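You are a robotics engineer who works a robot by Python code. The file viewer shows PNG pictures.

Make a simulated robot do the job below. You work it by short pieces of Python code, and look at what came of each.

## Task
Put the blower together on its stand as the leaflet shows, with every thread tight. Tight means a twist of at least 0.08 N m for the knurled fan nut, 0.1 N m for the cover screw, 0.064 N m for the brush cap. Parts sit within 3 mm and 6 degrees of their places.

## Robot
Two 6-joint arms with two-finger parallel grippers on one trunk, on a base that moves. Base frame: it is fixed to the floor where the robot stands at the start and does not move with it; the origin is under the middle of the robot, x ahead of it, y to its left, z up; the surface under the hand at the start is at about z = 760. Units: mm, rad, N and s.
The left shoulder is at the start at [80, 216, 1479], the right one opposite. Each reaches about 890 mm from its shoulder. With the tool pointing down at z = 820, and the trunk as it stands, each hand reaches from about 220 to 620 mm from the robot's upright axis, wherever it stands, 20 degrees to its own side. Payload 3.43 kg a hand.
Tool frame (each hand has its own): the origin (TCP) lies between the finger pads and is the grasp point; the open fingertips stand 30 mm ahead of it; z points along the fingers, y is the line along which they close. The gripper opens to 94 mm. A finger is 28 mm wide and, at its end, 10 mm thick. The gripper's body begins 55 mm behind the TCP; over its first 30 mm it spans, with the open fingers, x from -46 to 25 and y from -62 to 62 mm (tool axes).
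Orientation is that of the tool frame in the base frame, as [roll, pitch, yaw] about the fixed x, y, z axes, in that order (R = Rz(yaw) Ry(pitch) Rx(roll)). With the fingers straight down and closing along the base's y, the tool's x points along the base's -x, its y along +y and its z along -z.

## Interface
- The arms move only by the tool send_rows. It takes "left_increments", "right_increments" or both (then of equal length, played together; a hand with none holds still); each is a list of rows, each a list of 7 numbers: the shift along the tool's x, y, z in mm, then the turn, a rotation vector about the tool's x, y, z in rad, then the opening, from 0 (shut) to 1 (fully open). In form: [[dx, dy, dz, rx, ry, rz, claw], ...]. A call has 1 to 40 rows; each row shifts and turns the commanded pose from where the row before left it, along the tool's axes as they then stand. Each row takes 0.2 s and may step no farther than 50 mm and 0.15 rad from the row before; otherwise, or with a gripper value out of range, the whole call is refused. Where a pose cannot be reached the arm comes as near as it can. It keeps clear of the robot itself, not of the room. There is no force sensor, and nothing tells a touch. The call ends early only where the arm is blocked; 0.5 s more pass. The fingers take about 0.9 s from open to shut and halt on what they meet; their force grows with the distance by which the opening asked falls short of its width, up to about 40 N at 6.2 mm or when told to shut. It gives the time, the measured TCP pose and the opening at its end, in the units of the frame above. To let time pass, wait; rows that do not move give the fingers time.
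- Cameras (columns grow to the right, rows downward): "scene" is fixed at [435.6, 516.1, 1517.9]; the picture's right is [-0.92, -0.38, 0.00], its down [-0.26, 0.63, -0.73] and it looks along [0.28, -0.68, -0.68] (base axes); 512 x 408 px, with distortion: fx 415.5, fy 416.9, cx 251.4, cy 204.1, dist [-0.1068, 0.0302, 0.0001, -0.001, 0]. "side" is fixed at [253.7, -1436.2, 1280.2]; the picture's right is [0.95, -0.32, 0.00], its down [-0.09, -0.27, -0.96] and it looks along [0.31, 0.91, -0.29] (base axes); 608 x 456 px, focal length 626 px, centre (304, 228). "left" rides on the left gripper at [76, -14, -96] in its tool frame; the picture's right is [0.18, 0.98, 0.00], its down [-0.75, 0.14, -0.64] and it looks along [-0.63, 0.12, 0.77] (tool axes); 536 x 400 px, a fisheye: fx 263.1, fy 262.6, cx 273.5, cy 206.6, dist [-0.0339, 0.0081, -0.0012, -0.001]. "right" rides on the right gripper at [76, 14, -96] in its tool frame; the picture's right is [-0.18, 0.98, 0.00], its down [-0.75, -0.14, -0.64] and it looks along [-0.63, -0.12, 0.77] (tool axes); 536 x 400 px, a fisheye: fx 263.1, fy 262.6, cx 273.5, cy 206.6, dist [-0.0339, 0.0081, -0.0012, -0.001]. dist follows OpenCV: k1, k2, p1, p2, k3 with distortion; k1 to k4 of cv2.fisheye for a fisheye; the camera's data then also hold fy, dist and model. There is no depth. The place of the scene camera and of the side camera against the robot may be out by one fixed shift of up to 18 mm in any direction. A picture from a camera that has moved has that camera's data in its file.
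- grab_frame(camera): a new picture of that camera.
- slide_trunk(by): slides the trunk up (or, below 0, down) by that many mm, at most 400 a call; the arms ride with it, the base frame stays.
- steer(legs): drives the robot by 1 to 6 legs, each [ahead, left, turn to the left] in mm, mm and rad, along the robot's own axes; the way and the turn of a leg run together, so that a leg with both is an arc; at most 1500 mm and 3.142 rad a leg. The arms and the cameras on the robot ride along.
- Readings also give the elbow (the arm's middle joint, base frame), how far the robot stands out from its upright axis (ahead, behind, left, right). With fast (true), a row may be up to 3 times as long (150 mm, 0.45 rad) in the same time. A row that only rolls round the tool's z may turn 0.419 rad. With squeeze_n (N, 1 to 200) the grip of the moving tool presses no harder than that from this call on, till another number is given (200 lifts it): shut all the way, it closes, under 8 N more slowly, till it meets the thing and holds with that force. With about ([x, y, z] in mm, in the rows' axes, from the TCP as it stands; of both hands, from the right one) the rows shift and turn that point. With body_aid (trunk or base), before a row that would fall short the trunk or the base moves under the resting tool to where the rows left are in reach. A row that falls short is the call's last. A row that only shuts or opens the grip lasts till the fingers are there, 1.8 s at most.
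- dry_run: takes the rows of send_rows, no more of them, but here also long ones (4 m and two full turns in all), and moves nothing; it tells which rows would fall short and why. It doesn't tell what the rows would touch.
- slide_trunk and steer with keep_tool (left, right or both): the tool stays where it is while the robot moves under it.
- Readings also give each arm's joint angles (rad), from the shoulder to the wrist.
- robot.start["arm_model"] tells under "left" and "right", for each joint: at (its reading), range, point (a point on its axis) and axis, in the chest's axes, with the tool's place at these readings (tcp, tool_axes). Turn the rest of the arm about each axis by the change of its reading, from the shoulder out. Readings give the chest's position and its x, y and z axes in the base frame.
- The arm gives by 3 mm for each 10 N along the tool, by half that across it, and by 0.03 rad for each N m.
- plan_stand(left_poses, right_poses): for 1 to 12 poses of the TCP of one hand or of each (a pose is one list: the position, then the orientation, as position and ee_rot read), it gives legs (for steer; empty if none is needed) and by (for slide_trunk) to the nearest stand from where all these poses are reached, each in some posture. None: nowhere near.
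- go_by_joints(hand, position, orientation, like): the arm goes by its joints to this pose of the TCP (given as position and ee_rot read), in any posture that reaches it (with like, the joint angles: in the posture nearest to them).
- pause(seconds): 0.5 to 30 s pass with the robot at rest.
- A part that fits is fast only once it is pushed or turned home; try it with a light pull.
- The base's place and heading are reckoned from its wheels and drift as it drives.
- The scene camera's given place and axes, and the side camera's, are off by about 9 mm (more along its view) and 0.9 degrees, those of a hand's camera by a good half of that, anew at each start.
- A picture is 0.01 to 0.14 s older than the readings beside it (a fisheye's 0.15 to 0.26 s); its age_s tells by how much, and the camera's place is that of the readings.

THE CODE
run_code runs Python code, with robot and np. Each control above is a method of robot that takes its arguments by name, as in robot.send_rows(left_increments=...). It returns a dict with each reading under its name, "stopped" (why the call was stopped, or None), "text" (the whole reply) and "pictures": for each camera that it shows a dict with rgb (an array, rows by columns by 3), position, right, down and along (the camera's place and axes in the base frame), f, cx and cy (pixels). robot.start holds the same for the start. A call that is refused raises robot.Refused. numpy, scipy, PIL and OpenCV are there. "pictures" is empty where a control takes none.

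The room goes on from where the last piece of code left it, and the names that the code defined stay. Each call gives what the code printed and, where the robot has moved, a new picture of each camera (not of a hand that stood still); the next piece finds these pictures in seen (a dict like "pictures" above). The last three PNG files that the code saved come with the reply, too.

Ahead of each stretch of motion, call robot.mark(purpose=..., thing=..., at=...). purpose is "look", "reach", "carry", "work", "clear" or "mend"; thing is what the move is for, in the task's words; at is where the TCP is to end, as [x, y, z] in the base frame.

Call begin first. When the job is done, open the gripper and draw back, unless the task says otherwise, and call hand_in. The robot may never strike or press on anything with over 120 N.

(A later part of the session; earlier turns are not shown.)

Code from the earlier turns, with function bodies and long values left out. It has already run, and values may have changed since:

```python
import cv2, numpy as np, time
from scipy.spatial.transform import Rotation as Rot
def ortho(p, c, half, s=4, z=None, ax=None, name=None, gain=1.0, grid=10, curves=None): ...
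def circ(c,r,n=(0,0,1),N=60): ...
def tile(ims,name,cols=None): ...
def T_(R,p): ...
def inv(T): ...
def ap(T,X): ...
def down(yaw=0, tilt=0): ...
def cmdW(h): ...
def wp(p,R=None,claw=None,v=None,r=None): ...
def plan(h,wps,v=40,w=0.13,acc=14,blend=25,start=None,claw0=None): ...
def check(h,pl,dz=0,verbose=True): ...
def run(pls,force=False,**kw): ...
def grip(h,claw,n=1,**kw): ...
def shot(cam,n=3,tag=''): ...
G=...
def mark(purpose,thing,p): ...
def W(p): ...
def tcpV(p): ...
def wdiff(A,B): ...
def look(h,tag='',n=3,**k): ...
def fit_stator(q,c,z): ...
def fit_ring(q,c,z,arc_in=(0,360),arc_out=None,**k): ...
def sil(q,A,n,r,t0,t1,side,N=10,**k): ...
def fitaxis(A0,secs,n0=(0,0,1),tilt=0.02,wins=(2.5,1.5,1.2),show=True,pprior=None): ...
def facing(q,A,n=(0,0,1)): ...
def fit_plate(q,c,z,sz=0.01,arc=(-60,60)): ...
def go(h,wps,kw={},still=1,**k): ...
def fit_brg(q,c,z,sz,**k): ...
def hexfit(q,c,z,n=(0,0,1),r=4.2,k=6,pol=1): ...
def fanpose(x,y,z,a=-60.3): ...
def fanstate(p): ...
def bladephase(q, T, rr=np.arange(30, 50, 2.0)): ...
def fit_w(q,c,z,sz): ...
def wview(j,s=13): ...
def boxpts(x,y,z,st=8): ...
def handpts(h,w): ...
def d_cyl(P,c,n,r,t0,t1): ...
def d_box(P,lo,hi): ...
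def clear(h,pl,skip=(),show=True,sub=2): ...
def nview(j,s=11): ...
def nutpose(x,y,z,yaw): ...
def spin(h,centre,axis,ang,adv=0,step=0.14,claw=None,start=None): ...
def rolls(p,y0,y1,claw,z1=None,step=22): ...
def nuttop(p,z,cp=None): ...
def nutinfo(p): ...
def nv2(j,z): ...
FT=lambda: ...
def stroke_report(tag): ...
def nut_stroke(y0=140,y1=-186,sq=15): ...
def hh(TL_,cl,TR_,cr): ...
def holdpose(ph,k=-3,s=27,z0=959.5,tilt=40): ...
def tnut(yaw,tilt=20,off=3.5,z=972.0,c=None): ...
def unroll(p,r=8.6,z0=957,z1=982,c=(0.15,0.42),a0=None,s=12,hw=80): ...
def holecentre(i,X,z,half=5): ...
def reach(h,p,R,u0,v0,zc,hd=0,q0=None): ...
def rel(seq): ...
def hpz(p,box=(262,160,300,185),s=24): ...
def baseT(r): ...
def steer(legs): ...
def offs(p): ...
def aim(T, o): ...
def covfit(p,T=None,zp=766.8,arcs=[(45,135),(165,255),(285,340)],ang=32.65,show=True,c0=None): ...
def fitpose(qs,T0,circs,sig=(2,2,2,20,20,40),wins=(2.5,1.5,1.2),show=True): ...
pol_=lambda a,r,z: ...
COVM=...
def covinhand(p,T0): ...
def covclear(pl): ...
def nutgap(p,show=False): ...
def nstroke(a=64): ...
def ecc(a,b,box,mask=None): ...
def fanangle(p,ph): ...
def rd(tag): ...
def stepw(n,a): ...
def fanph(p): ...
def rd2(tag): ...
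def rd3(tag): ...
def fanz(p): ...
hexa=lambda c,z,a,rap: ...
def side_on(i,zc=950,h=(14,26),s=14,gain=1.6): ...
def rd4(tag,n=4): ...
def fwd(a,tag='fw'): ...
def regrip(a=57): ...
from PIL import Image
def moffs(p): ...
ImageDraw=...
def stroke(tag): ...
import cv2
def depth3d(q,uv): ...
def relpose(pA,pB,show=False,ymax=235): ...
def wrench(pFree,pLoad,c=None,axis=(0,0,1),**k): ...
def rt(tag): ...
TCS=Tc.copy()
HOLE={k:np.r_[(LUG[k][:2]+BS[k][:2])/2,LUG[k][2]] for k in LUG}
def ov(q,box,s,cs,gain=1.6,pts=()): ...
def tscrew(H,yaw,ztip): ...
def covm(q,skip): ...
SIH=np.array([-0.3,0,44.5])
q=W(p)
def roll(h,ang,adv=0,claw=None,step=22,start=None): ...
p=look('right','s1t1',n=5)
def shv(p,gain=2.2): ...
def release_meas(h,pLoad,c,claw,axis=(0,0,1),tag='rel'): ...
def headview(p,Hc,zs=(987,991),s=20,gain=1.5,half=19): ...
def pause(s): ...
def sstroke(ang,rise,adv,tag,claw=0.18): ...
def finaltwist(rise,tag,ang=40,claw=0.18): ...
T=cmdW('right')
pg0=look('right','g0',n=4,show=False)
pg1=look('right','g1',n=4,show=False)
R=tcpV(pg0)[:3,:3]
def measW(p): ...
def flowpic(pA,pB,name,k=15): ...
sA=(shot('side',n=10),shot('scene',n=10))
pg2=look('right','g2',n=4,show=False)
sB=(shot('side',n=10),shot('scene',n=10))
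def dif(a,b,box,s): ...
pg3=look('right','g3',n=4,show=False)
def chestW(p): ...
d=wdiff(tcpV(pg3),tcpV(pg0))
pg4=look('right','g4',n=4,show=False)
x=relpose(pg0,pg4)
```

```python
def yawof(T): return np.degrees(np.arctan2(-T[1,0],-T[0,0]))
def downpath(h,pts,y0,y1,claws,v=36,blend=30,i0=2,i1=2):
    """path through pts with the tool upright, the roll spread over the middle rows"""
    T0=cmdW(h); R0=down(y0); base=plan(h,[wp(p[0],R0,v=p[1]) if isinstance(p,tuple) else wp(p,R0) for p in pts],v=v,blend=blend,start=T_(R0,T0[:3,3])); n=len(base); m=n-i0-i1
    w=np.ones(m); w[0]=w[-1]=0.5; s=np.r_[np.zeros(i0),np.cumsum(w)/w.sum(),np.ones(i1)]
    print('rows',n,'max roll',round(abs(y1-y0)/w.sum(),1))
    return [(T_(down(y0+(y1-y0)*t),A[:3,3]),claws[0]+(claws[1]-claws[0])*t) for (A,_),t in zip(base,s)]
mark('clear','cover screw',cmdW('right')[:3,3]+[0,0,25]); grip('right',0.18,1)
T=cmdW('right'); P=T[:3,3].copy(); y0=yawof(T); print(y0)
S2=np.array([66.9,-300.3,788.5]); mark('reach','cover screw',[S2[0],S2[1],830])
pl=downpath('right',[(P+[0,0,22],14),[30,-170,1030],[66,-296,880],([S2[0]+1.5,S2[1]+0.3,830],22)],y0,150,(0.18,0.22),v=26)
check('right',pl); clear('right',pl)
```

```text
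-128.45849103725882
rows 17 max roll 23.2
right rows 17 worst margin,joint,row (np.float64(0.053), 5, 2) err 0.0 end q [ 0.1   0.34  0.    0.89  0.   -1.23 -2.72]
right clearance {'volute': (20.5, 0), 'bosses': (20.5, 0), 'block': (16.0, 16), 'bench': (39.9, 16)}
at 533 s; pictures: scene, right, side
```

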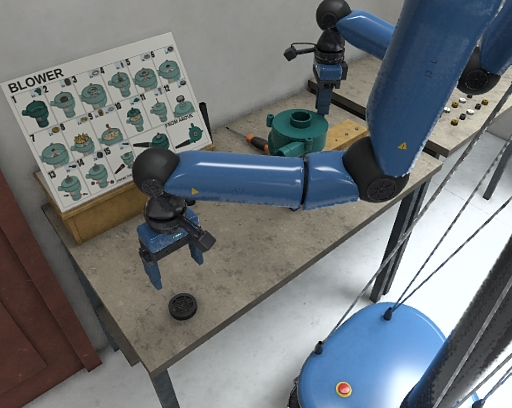

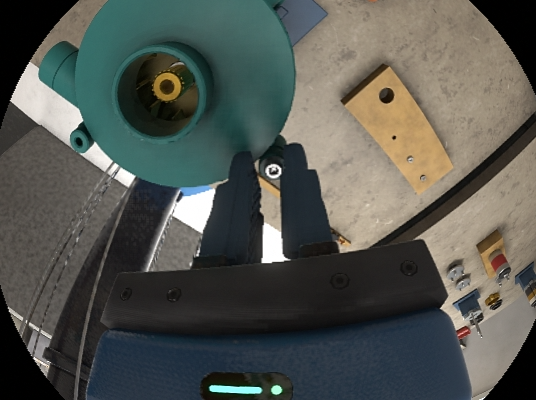

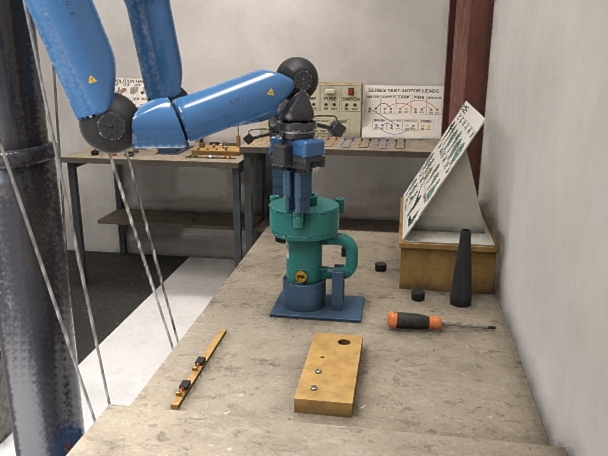

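```python
run({'right':pl+[pl[-1]]*3})
p=look('right','s2h',n=4); q=W(p)
Image.fromarray(ortho(q,S2,9,30,grid=2,gain=1.3,curves=[circ(S2,4.5)])).save('z.png')
```

```text
Traceback (most recent call last):
  File "code200", line 1, in <module>
    run({'right':pl+[pl[-1]]*3})
    ~~~^^^^^^^^^^^^^^^^^^^^^^^^^
Refused: row 3 steps farther than a row can; nothing moved
at 533 s; pictures: scene, side
```

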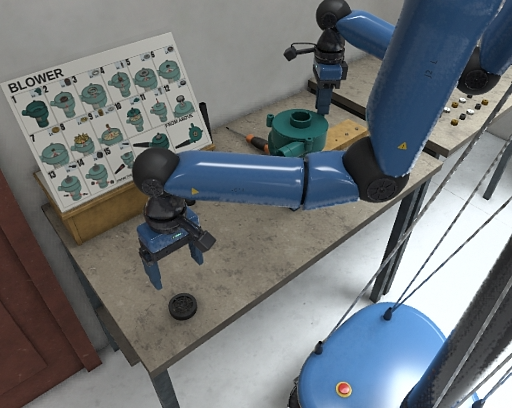

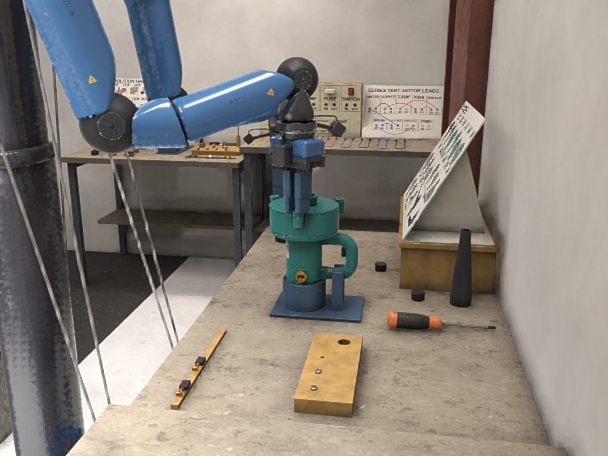

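```python
def downpath(h,pts,y0,y1,claws,v=36,blend=30,i0=1,i1=1):
    T0=cmdW(h); R0=down(y0)
    while True:
        base=plan(h,[wp(p[0],R0,v=min(v,p[1])) if isinstance(p,tuple) else wp(p,R0) for p in pts],v=v,blend=blend,start=T_(R0,T0[:3,3])); n=len(base)
        Pn=np.array([T0[:3,3]]+[A[:3,3] for A,_ in base]); lat=np.linalg.norm(np.diff(Pn[:,:2],axis=0),axis=1)
        cap=np.where(lat<1e-6,23.0,8.3); cap[:i0]=4; cap[n-i1:]=4
        for k in range(1,n): cap[k]=min(cap[k],cap[k-1]+10)
        for k in range(n-2,-1,-1): cap[k]=min(cap[k],cap[k+1]+10)
        if cap.sum()>=abs(y1-y0): break
        v-=1
    s=np.cumsum(cap)/cap.sum(); print('rows',n,'v',v,(cap*abs(y1-y0)/cap.sum()).round(0))
    return [(T_(down(y0+(y1-y0)*t),A[:3,3]),claws[0]+(claws[1]-claws[0])*t) for (A,_),t in zip(base,s)]
E2=[S2[0]+1.5,S2[1]+0.3]
pl=downpath('right',[(P+[0,0,24],12),E2+[1020],(E2+[830],28)],y0,150,(0.18,0.22),blend=18)
check('right',pl); clear('right',pl)
run({'right':pl+[pl[-1]]*3})
p=look('right','s2h',n=4); q=W(p)
Image.fromarray(ortho(q,S2,9,30,grid=2,gain=1.3,curves=[circ(S2,4.5)])).save('z.png')
```

```text
rows 24 v 21 [ 4.  8.  8.  8.  8.  8.  8.  8.  8.  8.  8.  8.  8.  8.  8. 17. 22. 22. 22. 22. 22. 22. 13.  4.]
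right rows 24 worst margin,joint,row (np.float64(0.047), 5, 2) err 0.0 end q [ 0.1   0.34  0.    0.89  0.   -1.23 -2.72]
right clearance {'volute': (20.3, 0), 'bosses': (20.3, 0), 'block': (16.0, 23), 'bench': (39.9, 23)}
Traceback (most recent call last):
  File "code201", line 16, in <module>
    run({'right':pl+[pl[-1]]*3})
    ~~~^^^^^^^^^^^^^^^^^^^^^^^^^
Refused: row 16 steps farther than a row can; nothing moved
at 533 s; pictures: scene, side
```

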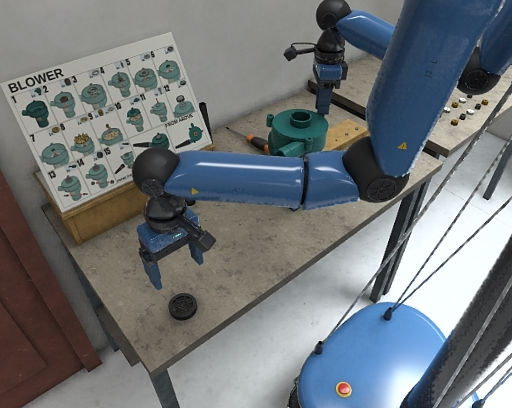

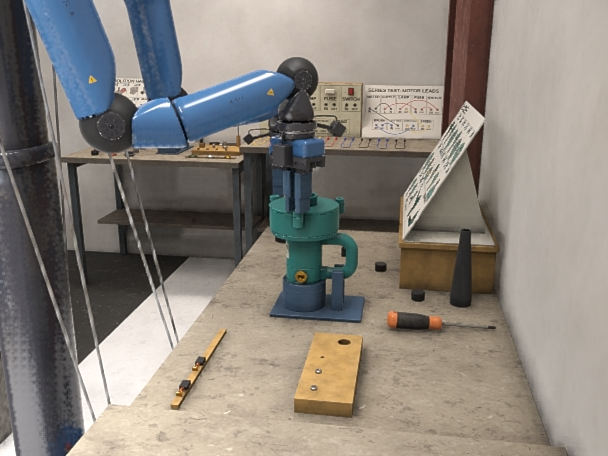

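```python
def downpath(h,pts,y0,y1,claws,v=36,blend=30):
    T0=cmdW(h); R0=down(y0)
    while True:
        base=plan(h,[wp(p[0],R0,v=min(v,p[1])) if isinstance(p,tuple) else wp(p,R0) for p in pts],v=v,blend=blend,start=T_(R0,T0[:3,3])); n=len(base)
        cap=np.full(n,8.5); cap[0]=cap[-1]=4
        if cap.sum()>=abs(y1-y0): break
        v-=0.3
    s=np.cumsum(cap)/cap.sum(); print('rows',n,'v %.1f'%v)
    return [(T_(down(y0+(y1-y0)*t),A[:3,3]),claws[0]+(claws[1]-claws[0])*t) for (A,_),t in zip(base,s)]
pl=downpath('right',[(P+[0,0,20],12),[34,-190,1010],E2+[875],(E2+[830],28)],y0,150,(0.18,0.22),blend=35)
check('right',pl); clear('right',pl)
run({'right':pl+[pl[-1]]*3})
p=look('right','s2h',n=4); q=W(p)
Image.fromarray(ortho(q,S2,9,30,grid=2,gain=1.3,curves=[circ(S2,4.5)])).save('z.png')
```

```text
rows 34 v 11.1
right rows 34 worst margin,joint,row (np.float64(0.062), 5, 2) err 0.0 end q [ 0.1   0.34  0.    0.89  0.   -1.23 -2.72]
right clearance {'volute': (20.2, 0), 'bosses': (20.2, 0), 'block': (16.0, 33), 'bench': (39.9, 33)}
pic 387 right n 109 rms 0.11 sd [0.17 0.12 0.12] tcp [  66.92 -299.74  829.07] vis-meas [-0.8  0.9 -0.7  1.3  2.1  1. ] vis-cmd [-1.5  0.3 -0.9 -1.9  6.4  4.3]
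at 540 s; pictures: scene, right, side, z.png
```

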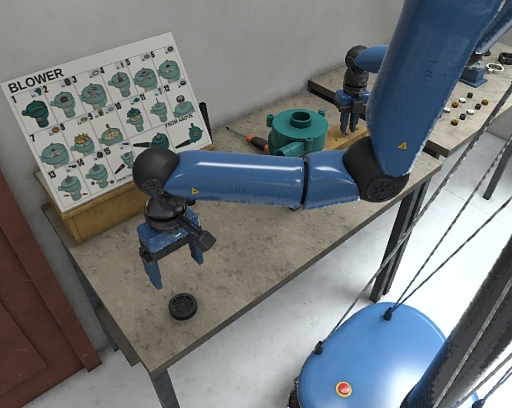

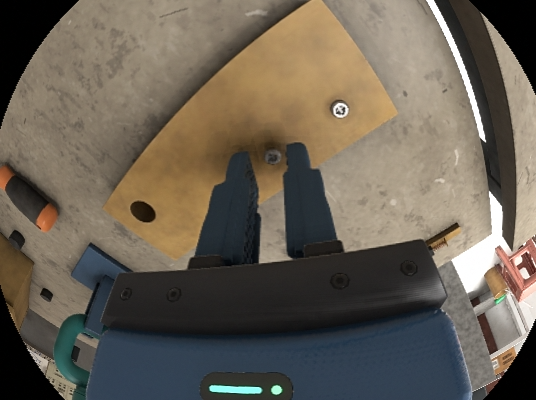

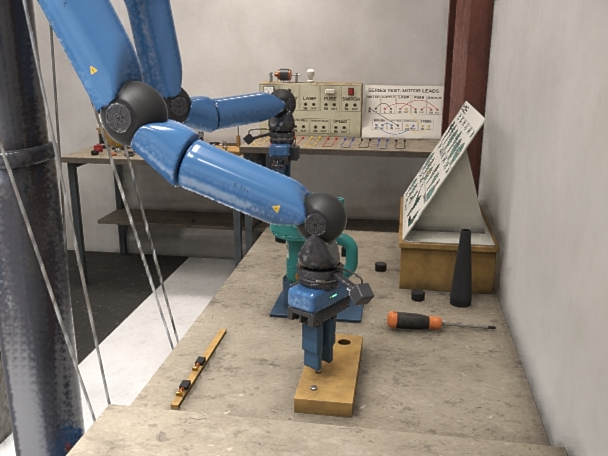

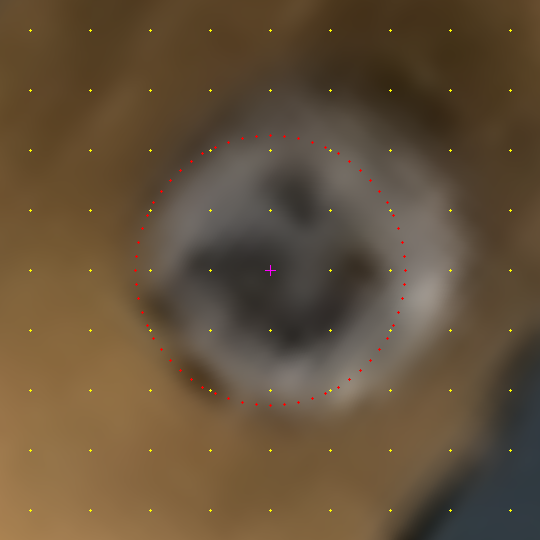

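```python
def pickscrew(S,p,yaw):
    o=offs(p); o[2]=-0.4; Tg=aim(T_(down(yaw),[S[0],S[1],814.7]),o); mark('reach','cover screw',Tg[:3,3])
    go('right',[wp(Tg[:3,3],Tg[:3,:3],0.2)],v=8,still=1)
    grip('right',0,1); pg=look('right','sg',n=4); print('w',G['r']['right_grip_width'],'head in hand',ap(inv(tcpV(pg)),[S[0],S[1],788.5]).round(2)); return pg
pg=pickscrew([67.1,-300.8],p,150)
assert 8.5<G['r']['right_grip_width']<10.2
H=HOLE['b2']; T=cmdW('right'); P=T[:3,3].copy(); R=T[:3,:3]
Ta=aim(tscrew(H,192,H[2]+3.5),np.array([-2.0,-0.7,0,-1,2,6])); mark('carry','cover screw',Ta[:3,3])
pl=plan('right',[wp(P+[0,0,20],R,0,v=8),wp(P+[0,6,60],R,0),wp([74,-150,1035],down(170),0),wp(Ta[:3,3]+[2,-10,12],down(191),0),wp(Ta[:3,3],Ta[:3,:3],0,v=10)],v=38,blend=18)
clear('right',pl); run({'right':pl+[pl[-1]]*3})
def holeview(p,H,skip):
    q=W(p); Tq,E=fitpose(q,TCS,covm(q,skip),sig=(2,2,0.3,2,2,10),wins=(2.5,1.5,1.2),show=False); L=ap(Tq,COVM[2+('b2','b1','b3').index(skip)][0]); tip=ap(tcpV(p),SIH)
    print('cover',wdiff(Tq,TCS).round(2),'lug',L.round(2),'tip-lug',(tip-L).round(2),'w',G['r']['right_grip_width'])
    tile([ov(q,(240,125,305,190),14,[],gain=2.0),ov(q,(240,125,305,190),14,[circ(L,3.2,N=30),circ(L,8,N=40),circ(tip,2.4,N=30),circ(ap(tcpV(p),[-0.3,0,26.2]),4.6,N=30)],gain=2.0)],'z.png'); return L,tip
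p=look('right','s2ov',n=6); L,tip=holeview(p,H,'b2')
```

```text
pic 388 right n 95 rms 0.11 sd [0.18 0.12 0.12] tcp [  67.54 -300.89  814.3 ] vis-meas [-1.2  1.1 -0.4  0.2  1.8  1.6] vis-cmd [-1.   0.2 -0.8 -3.1  1.2  8.2]
w 9.7 head in hand [-0.56  0.18 25.8 ]
right clearance {'bench': (30.9, 0), 'block': (7.0, 0), 'volute': (28.1, 17), 'bosses': (28.1, 17)}
pic 389 right n 460 rms 0.06 sd [0.08 0.13 0.06] tcp [  64.38   38.43 1029.8 ] vis-meas [-0.8  0.1  0.4  0.6  2.4  1.7] vis-cmd [-3.8  0.  -0.3 -2.7  3.5  7. ]
cover [-0.96 -0.99 -0.2   2.84 -0.53 22.26] lug [ 63.89  38.23 982.09] tip-lug [0.13 0.06 3.21] w 9.7
at 546 s; pictures: scene, right, side, z.png
```

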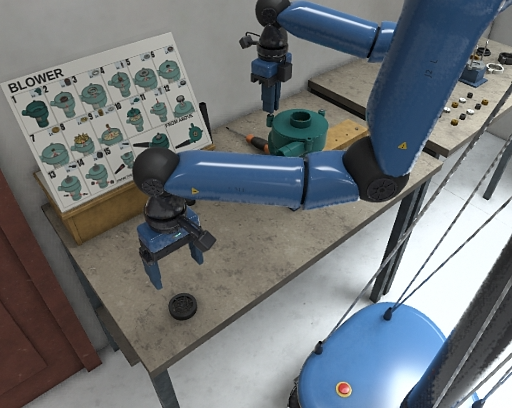

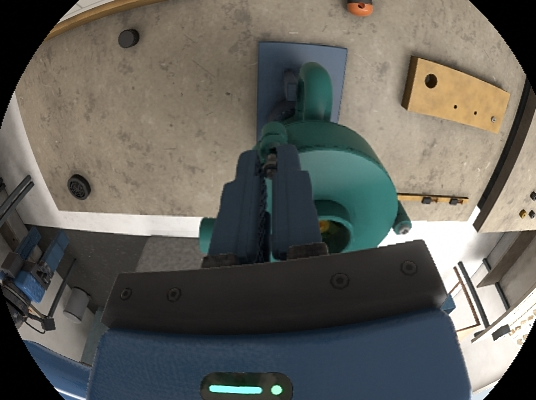

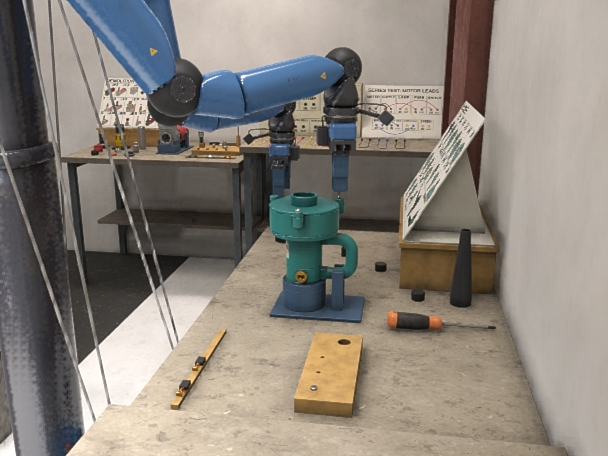

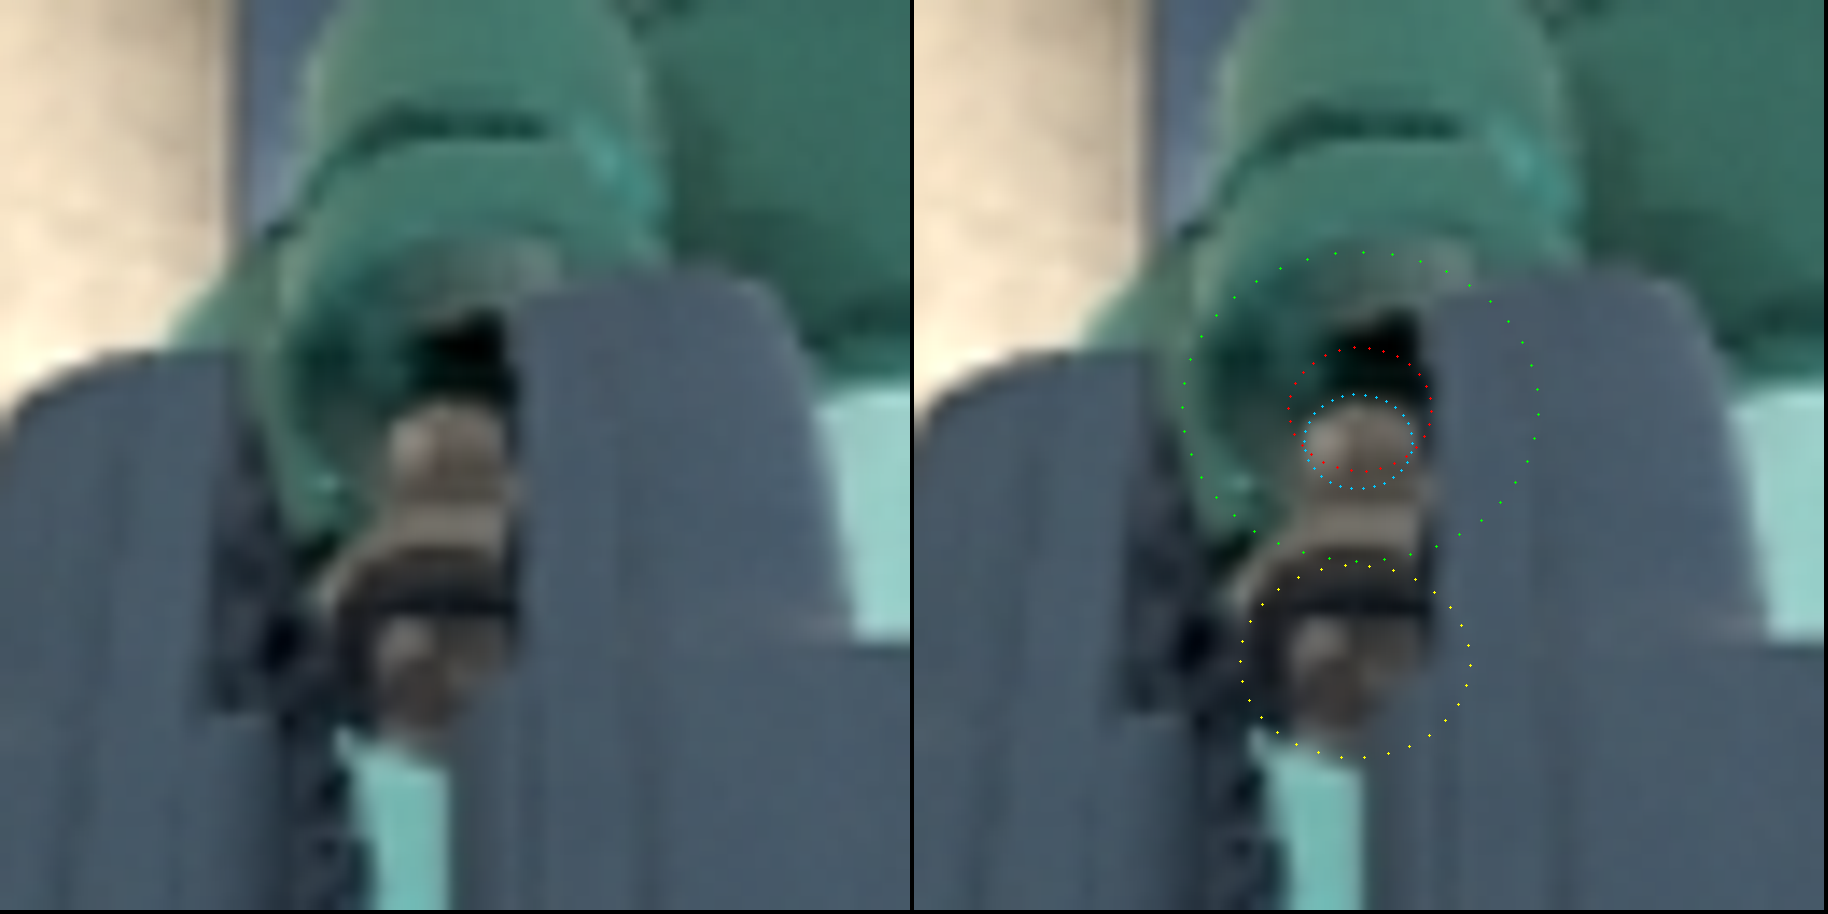

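```python
SIH=np.array([-0.5,0,44.0]); Hh=np.array([65.65,37.5,982.3]); tip=ap(tcpV(p),SIH); d=Hh-tip; print(d)
T=cmdW('right'); P=T[:3,3]+[d[0],d[1],0]; R=Rot.from_rotvec([0.002,-0.002,0]).as_matrix()@T[:3,:3]
dz=tip[2]-973.4+1.5
mark('carry','cover screw',P-[0,0,dz])
run({'right':[(T_(R,P-[0,0,z]),0) for z in (0,0.8,1.6,1.6,1.6)]})
p=look('right','s2ov2',n=6); q=W(p); tip=ap(tcpV(p),SIH); print(tip-Hh)
tile([ov(q,(240,125,305,190),14,[],gain=2.0),ov(q,(240,125,305,190),14,[circ(Hh,3.2,N=30),circ(Hh,8,N=40),circ(tip,2.4,N=30)],gain=2.0)],'z.png')
```

```text
[ 1.83 -0.75 -3.5 ]
pic 390 right n 458 rms 0.06 sd [0.08 0.13 0.06] tcp [  66.35   37.2  1027.17] vis-meas [-1.2  0.3 -1.2  1.1  2.5  0.2] vis-cmd [-3.6 -0.5 -1.4  1.   1.6  6.5]
[ 0.32 -0.23  0.87]
at 548 s; pictures: scene, side, z.png
```

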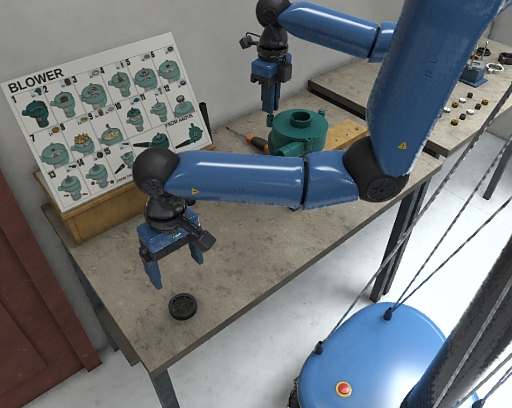

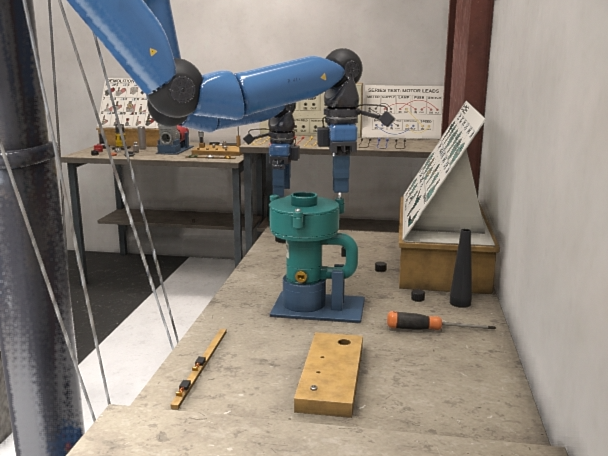

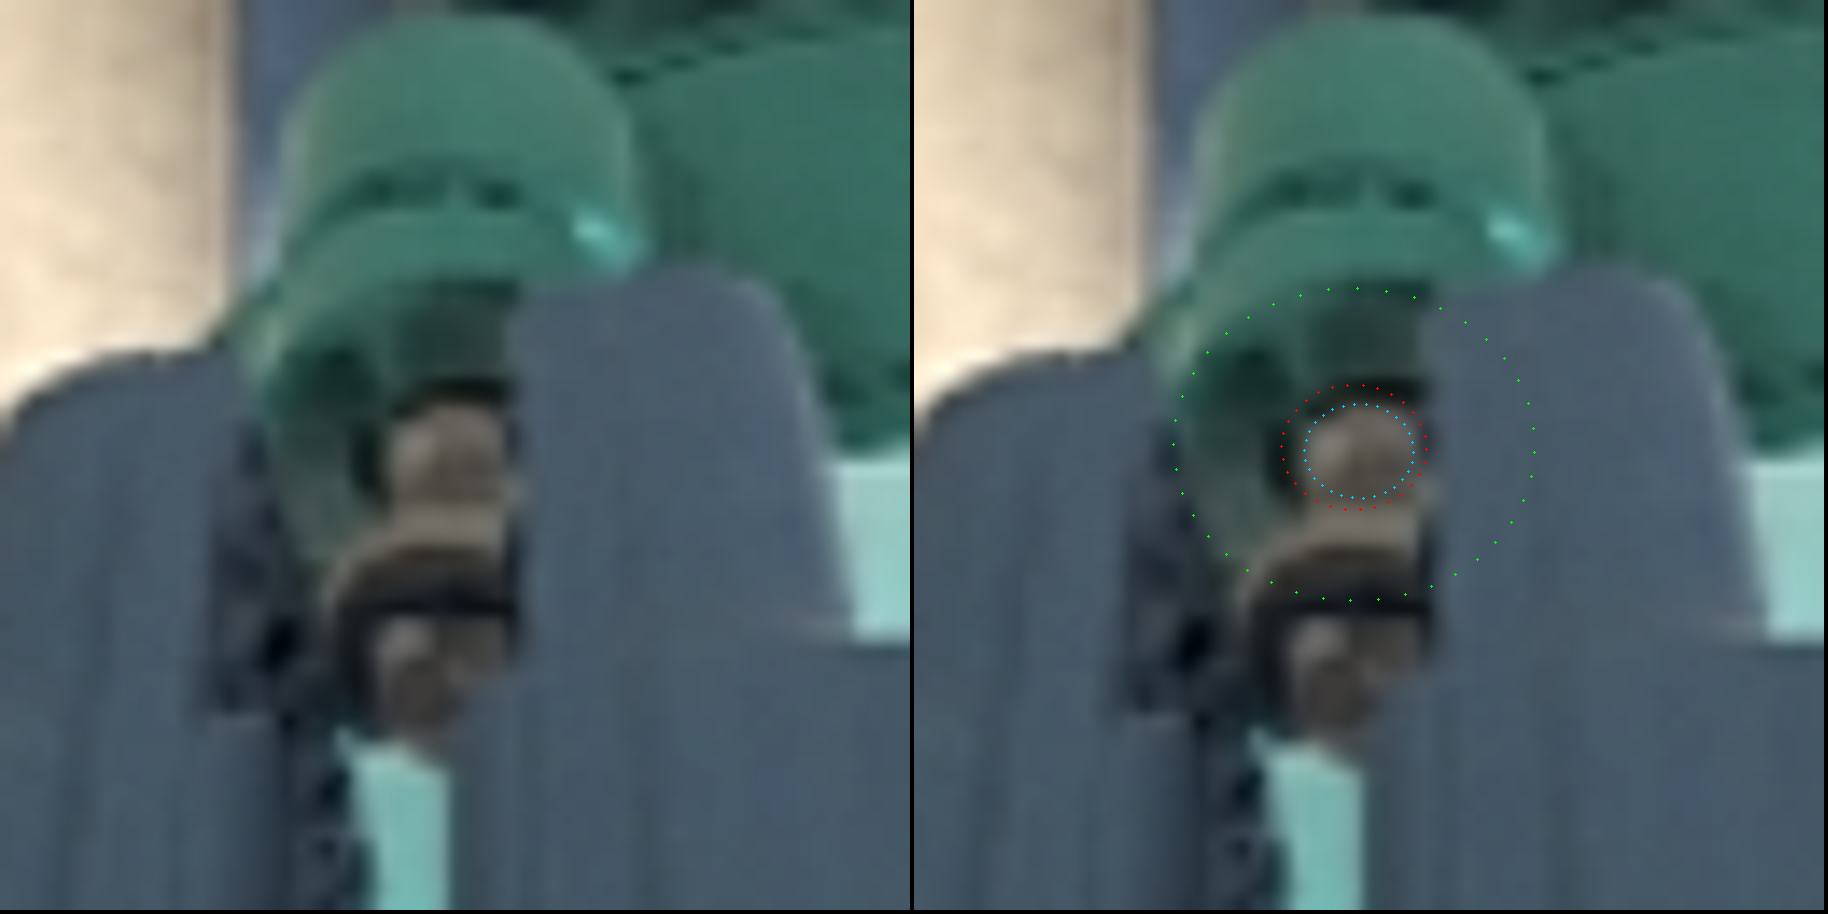

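```python
T=cmdW('right'); P=T[:3,3].copy(); R=T[:3,:3]
run({'right':[(T_(R,P-[0,0,z]),0) for z in (2,5,8,10.5,11.8,11.8,11.8)]})
p=look('right','s2in',n=4); print(ap(tcpV(p),SIH).round(2),G['r']['right_grip_width'],G['r']['right_joint angles'])
assert ap(tcpV(p),SIH)[2]<975
mark('work','cover screw',cmdW('right')[:3,3]-[0,0,4])
m=roll('right',316,1.0,0); run({'right':m+[m[-1]]*2})
p=look('right','s2t1',n=4); print(ap(tcpV(p),SIH).round(2),G['r']['right_grip_width'],G['r']['right_joint angles'])
grip('right',0.18,1); pF=look('right','s2o1',n=6)
tile(headview(pF,Hh),'z.png',cols=2)
```

```text
pic 391 right n 465 rms 0.06 sd [0.08 0.12 0.05] tcp [  66.93   37.18 1017.15] vis-meas [-2.2  1.   0.5  0.9  1.9 -0.1] vis-cmd [-3.  -0.5  0.4  3.3 -1.6  6.1]
[ 66.69  37.35 973.14] 9.7 [-0.592, 0.501, 0.0, 1.239, 0.002, -1.73, -2.759]
pic 392 right n 429 rms 0.11 sd [0.09 0.13 0.07] tcp [  66.86   37.89 1016.42] vis-meas [-0.7  0.4 -0.8 -3.1  0.2  1.9] vis-cmd [-3.1  0.2  0.7 -2.2 -3.8 11.2]
[ 66.92  37.52 972.42] 9.7 [-0.595, 0.503, 0.0, 1.234, -0.002, -1.726, 2.756]
pic 393 right n 423 rms 0.11 sd [0.08 0.13 0.06] tcp [  66.6    36.93 1013.71] vis-meas [-0.6  0.3  0.3 -0.6  1.6  0.3] vis-cmd [-3.4 -0.7 -2.   0.1  2.7  5.7]
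at 554 s; pictures: scene, right, side, z.png
```

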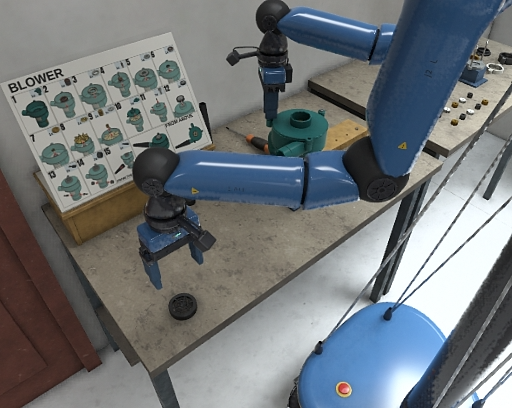

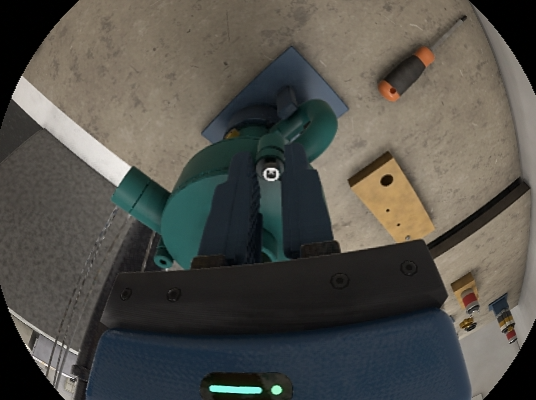

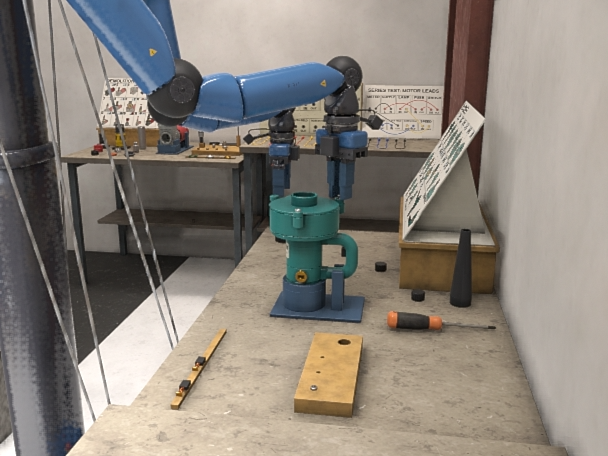

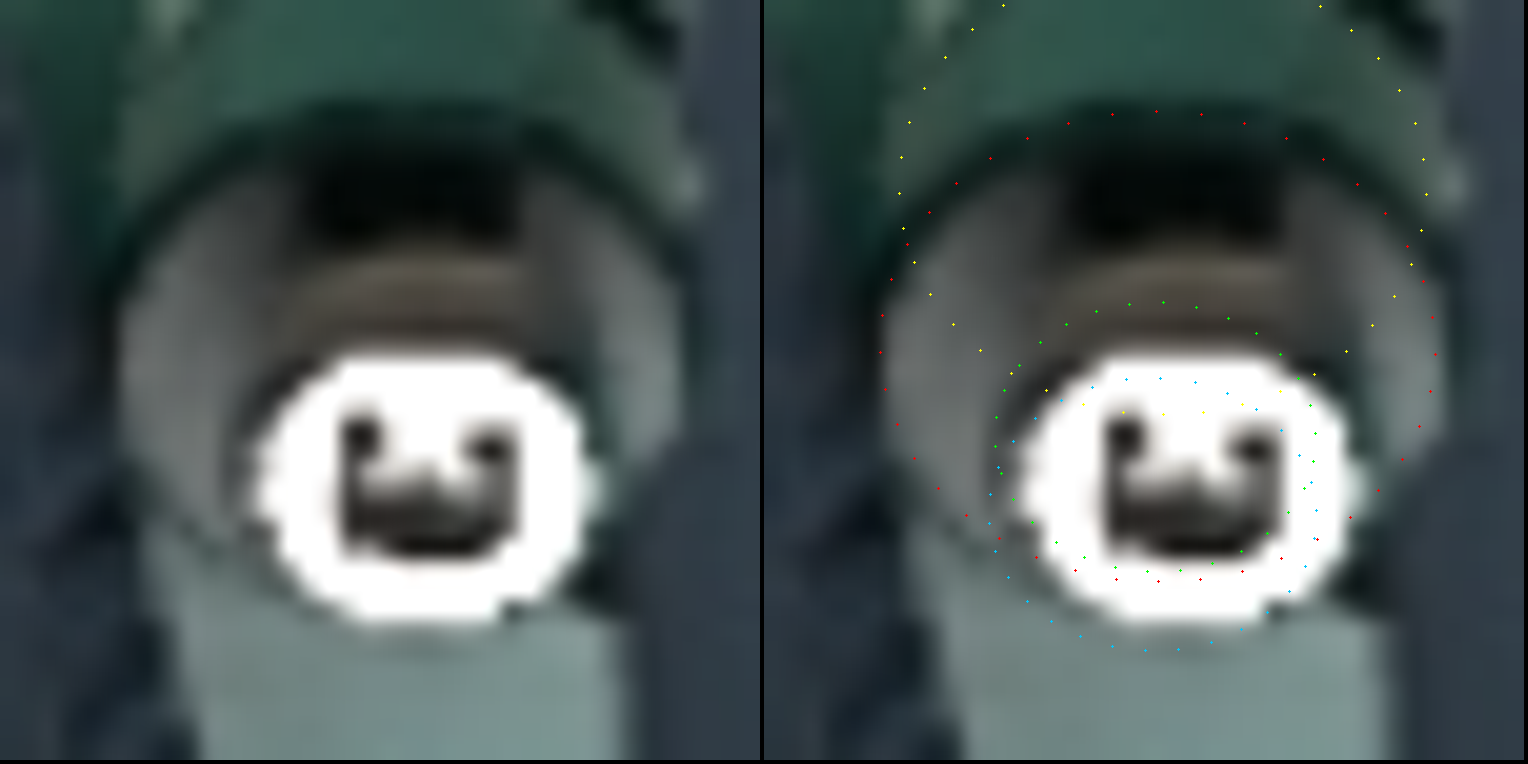

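```python
def sstroke(ang,rise,adv,tag,claw=0.18):
    m=roll('right',-ang,-rise,claw); run({'right':m}); grip('right',0,1); w=G['r']['right_grip_width']
    m=roll('right',ang,adv,0); run({'right':m})
    w2=G['r']['right_grip_width']; grip('right',claw,1); pF=look('right',tag+'o',n=6,show=False); print(tag,w,w2,'open tcp',tcpV(pF)[:3,3].round(2)); return pF
fs=[pF]
for k in range(4):
    z=tcpV(fs[-1])[2,3]; fs.append(sstroke(316,float(np.clip(1014.3-z,0,1.5)),0.85,'s2t%d'%(k+2)))
tile([headview(f,Hh,s=12)[1] for f in fs],'z.png',cols=3)
```

```text
s2t2 9.3 9.2 open tcp [  66.91   37.43 1013.31]
s2t3 9.6 9.5 open tcp [  66.49   37.02 1012.82]
s2t4 9.1 9.1 open tcp [  66.86   37.55 1012.99]
s2t5 8.8 8.9 open tcp [  66.44   36.94 1012.98]
at 589 s; pictures: scene, side, z.png
```

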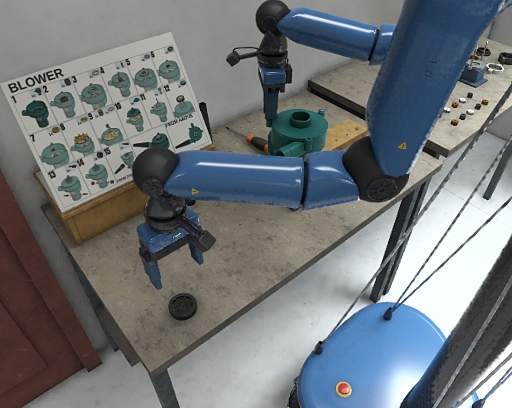

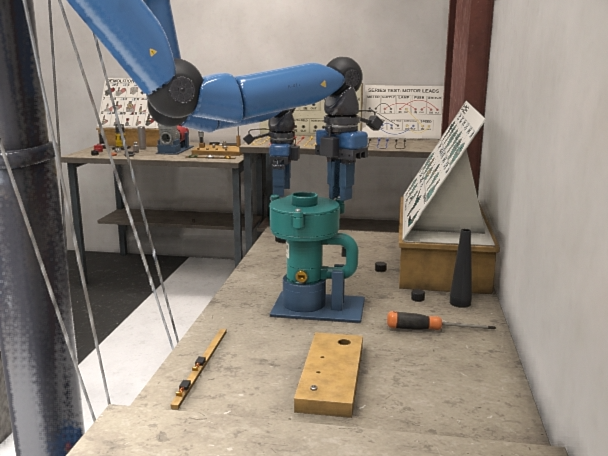

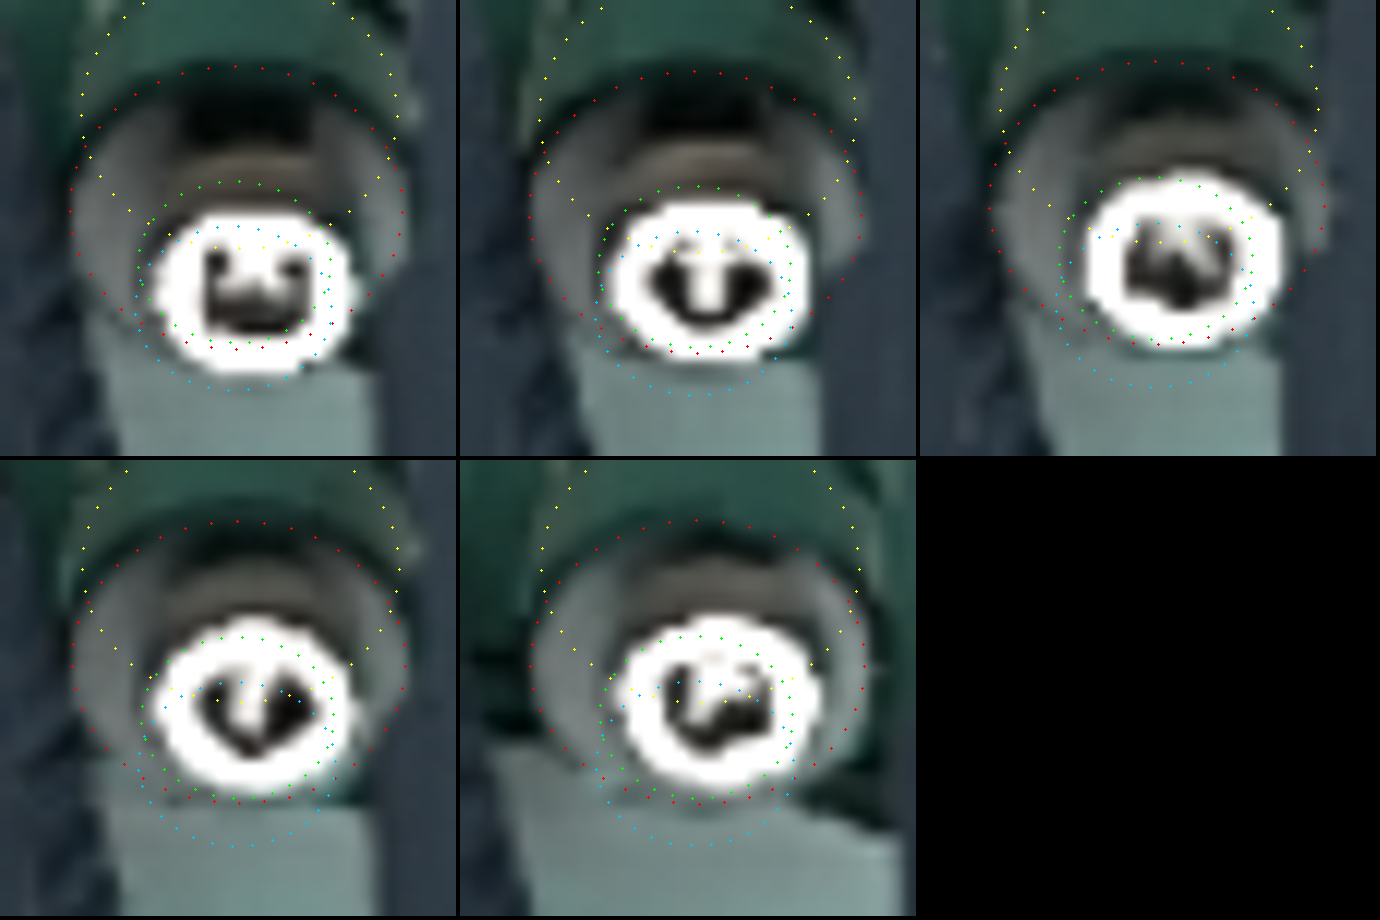

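```python
def lasttwist(rise,tag,ang=45,claw=0.18):
    run({'right':roll('right',-ang,-rise,claw)}); grip('right',0,1); w=G['r']['right_grip_width']
    run({'right':roll('right',ang,0,0,step=11)}); w2=G['r']['right_grip_width']
    grip('right',claw,1); pF=look('right',tag,n=6,show=False); print(w,w2,tcpV(pF)[:3,3].round(2)); return pF
f6=lasttwist(0.2,'s2last')
tile([headview(f,Hh,s=20)[0] for f in (fs[-1],f6)],'z.png',cols=2)
```

```text
9.8 9.6 [  66.77   37.78 1012.81]
at 593 s; pictures: scene, side, z.png
```

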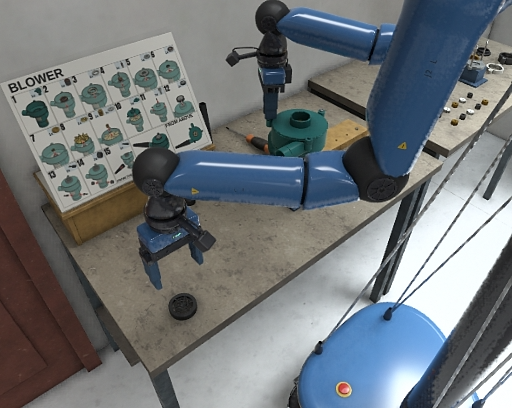

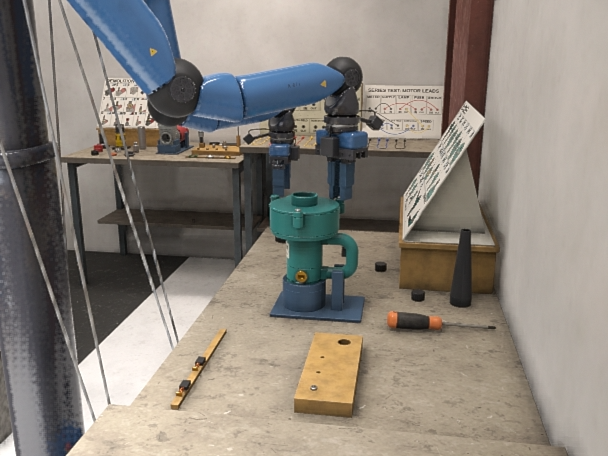

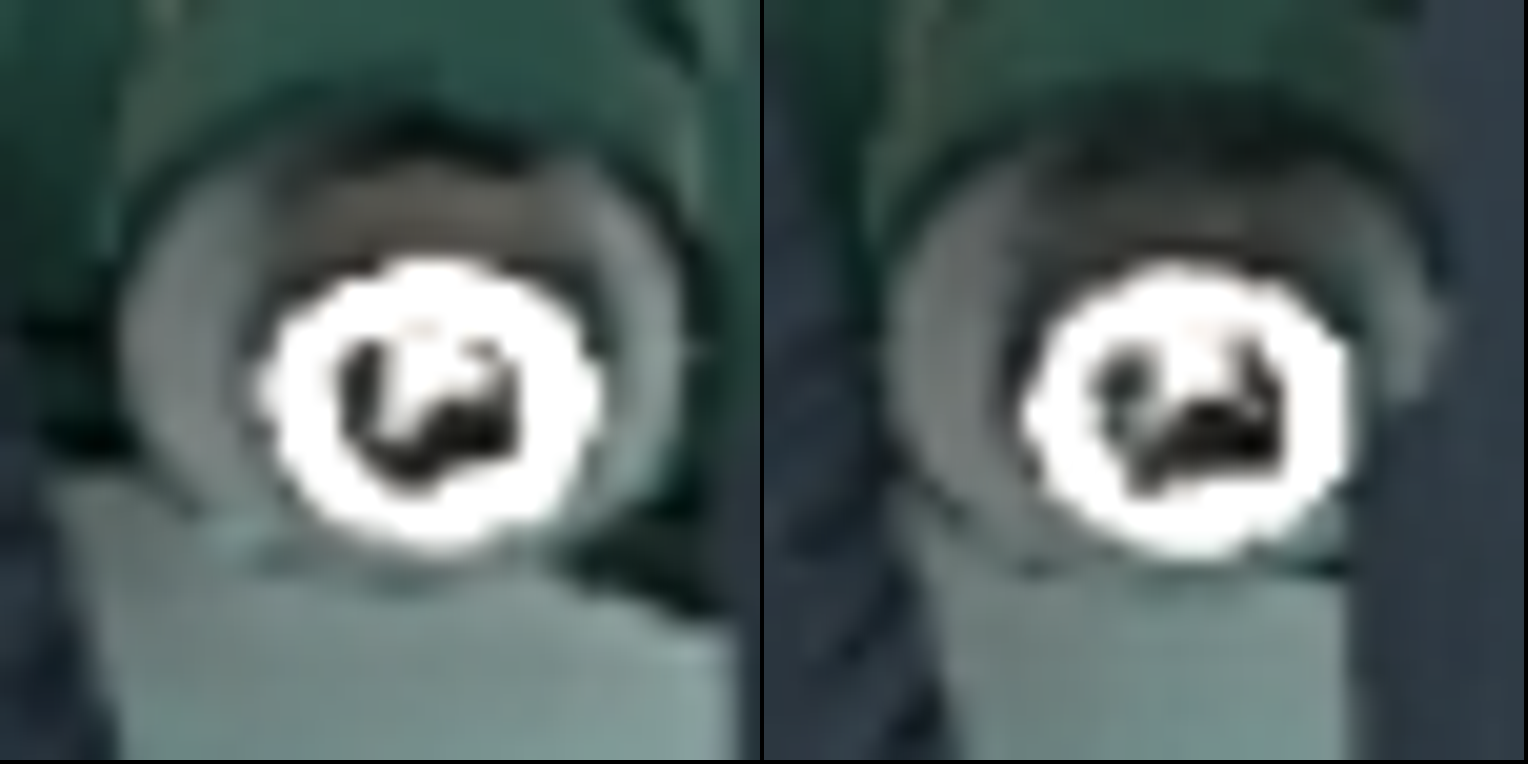

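```python
T=cmdW('right'); P=T[:3,3].copy(); y0=yawof(T); print(y0)
S3=np.array([66.6,-350.6,788.5]); mark('reach','cover screw',[S3[0],S3[1],830]); E3=[S3[0]+1.5,S3[1]-0.2]
pl=downpath('right',[(P+[0,0,20],12),[76,-130,1025],E3+[875],(E3+[830],28)],y0,144,(0.18,0.22),blend=35)
check('right',pl); print(clear('right',pl))
run({'right':pl+[pl[-1]]*3})
p=look('right','s3h',n=4); q=W(p)
Image.fromarray(ortho(q,S3,9,30,grid=2,gain=1.3,curves=[circ(S3,4.5)])).save('z.png')
```

```text
-124.34361363066449
rows 33 v 16.2
right rows 33 worst margin,joint,row (np.float64(0.146), 5, 10) err 0.0 end q [ 0.21  0.37  0.    0.85  0.   -1.22 -2.72]
right clearance {'volute': (22.2, 0), 'bosses': (22.2, 0), 'block': (16.0, 32), 'bench': (39.9, 32)}
{'volute': (22.2, 0), 'bosses': (22.2, 0), 'block': (16.0, 32), 'bench': (39.9, 32)}
pic 399 right n 74 rms 0.11 sd [0.16 0.14 0.14] tcp [  65.83 -350.34  825.99] vis-meas [-1.6  0.7 -0.3 -0.7  1.8  1.5] vis-cmd [-2.3  0.5 -4.  -1.3  2.4  5.5]
at 600 s; pictures: scene, right, side, z.png
```

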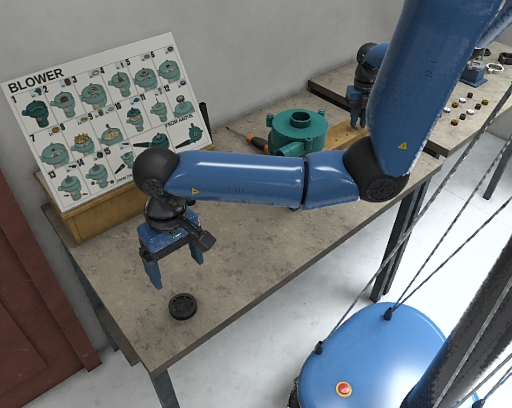

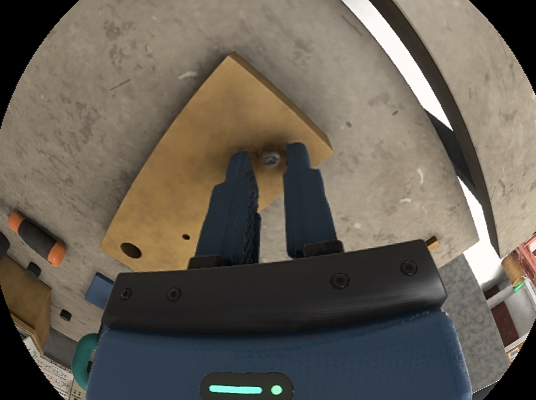

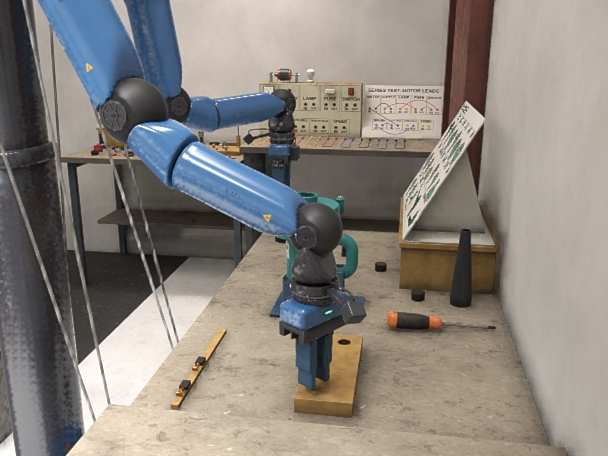

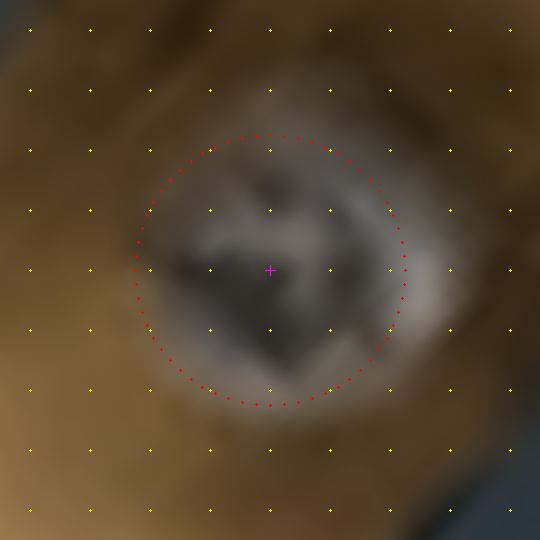

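```python
o=offs(p); o[2]=-1.6; o[0]=-1.8; Tg=aim(T_(down(144),[66.7,-350.7,814.7]),o); mark('reach','cover screw',Tg[:3,3])
go('right',[wp(Tg[:3,3],Tg[:3,:3],0.2)],v=6,still=3)
p=look('right','s3d',n=4); z=tcpV(p)[2,3]
if abs(z-814.6)>0.7:
    T=cmdW('right'); T2=T.copy(); T2[2,3]+=814.6-z; run({'right':[(T2,0.2)]*2})
grip('right',0,1); pg=look('right','sg',n=4); print('w',G['r']['right_grip_width'],'head in hand',ap(inv(tcpV(pg)),[66.7,-350.7,788.5]).round(2))
```

```text
pic 400 right n 84 rms 0.12 sd [0.16 0.12 0.13] tcp [  66.48 -351.18  814.1 ] vis-meas [-1.1  1.3 -1.2 -1.2  2.2  0.5] vis-cmd [-2.  -0.  -2.2 -1.3  3.8 10.1]
pic 401 right n 90 rms 0.11 sd [0.16 0.12 0.13] tcp [  67.22 -351.23  814.13] vis-meas [0.1 2.6 0.  2.1 2.1 1.3] vis-cmd [-1.3 -0.1 -2.2 -0.9  3.4  5.8]
w 9.6 head in hand [-0.71 -0.13 25.63]
at 602 s; pictures: scene, right, side
```

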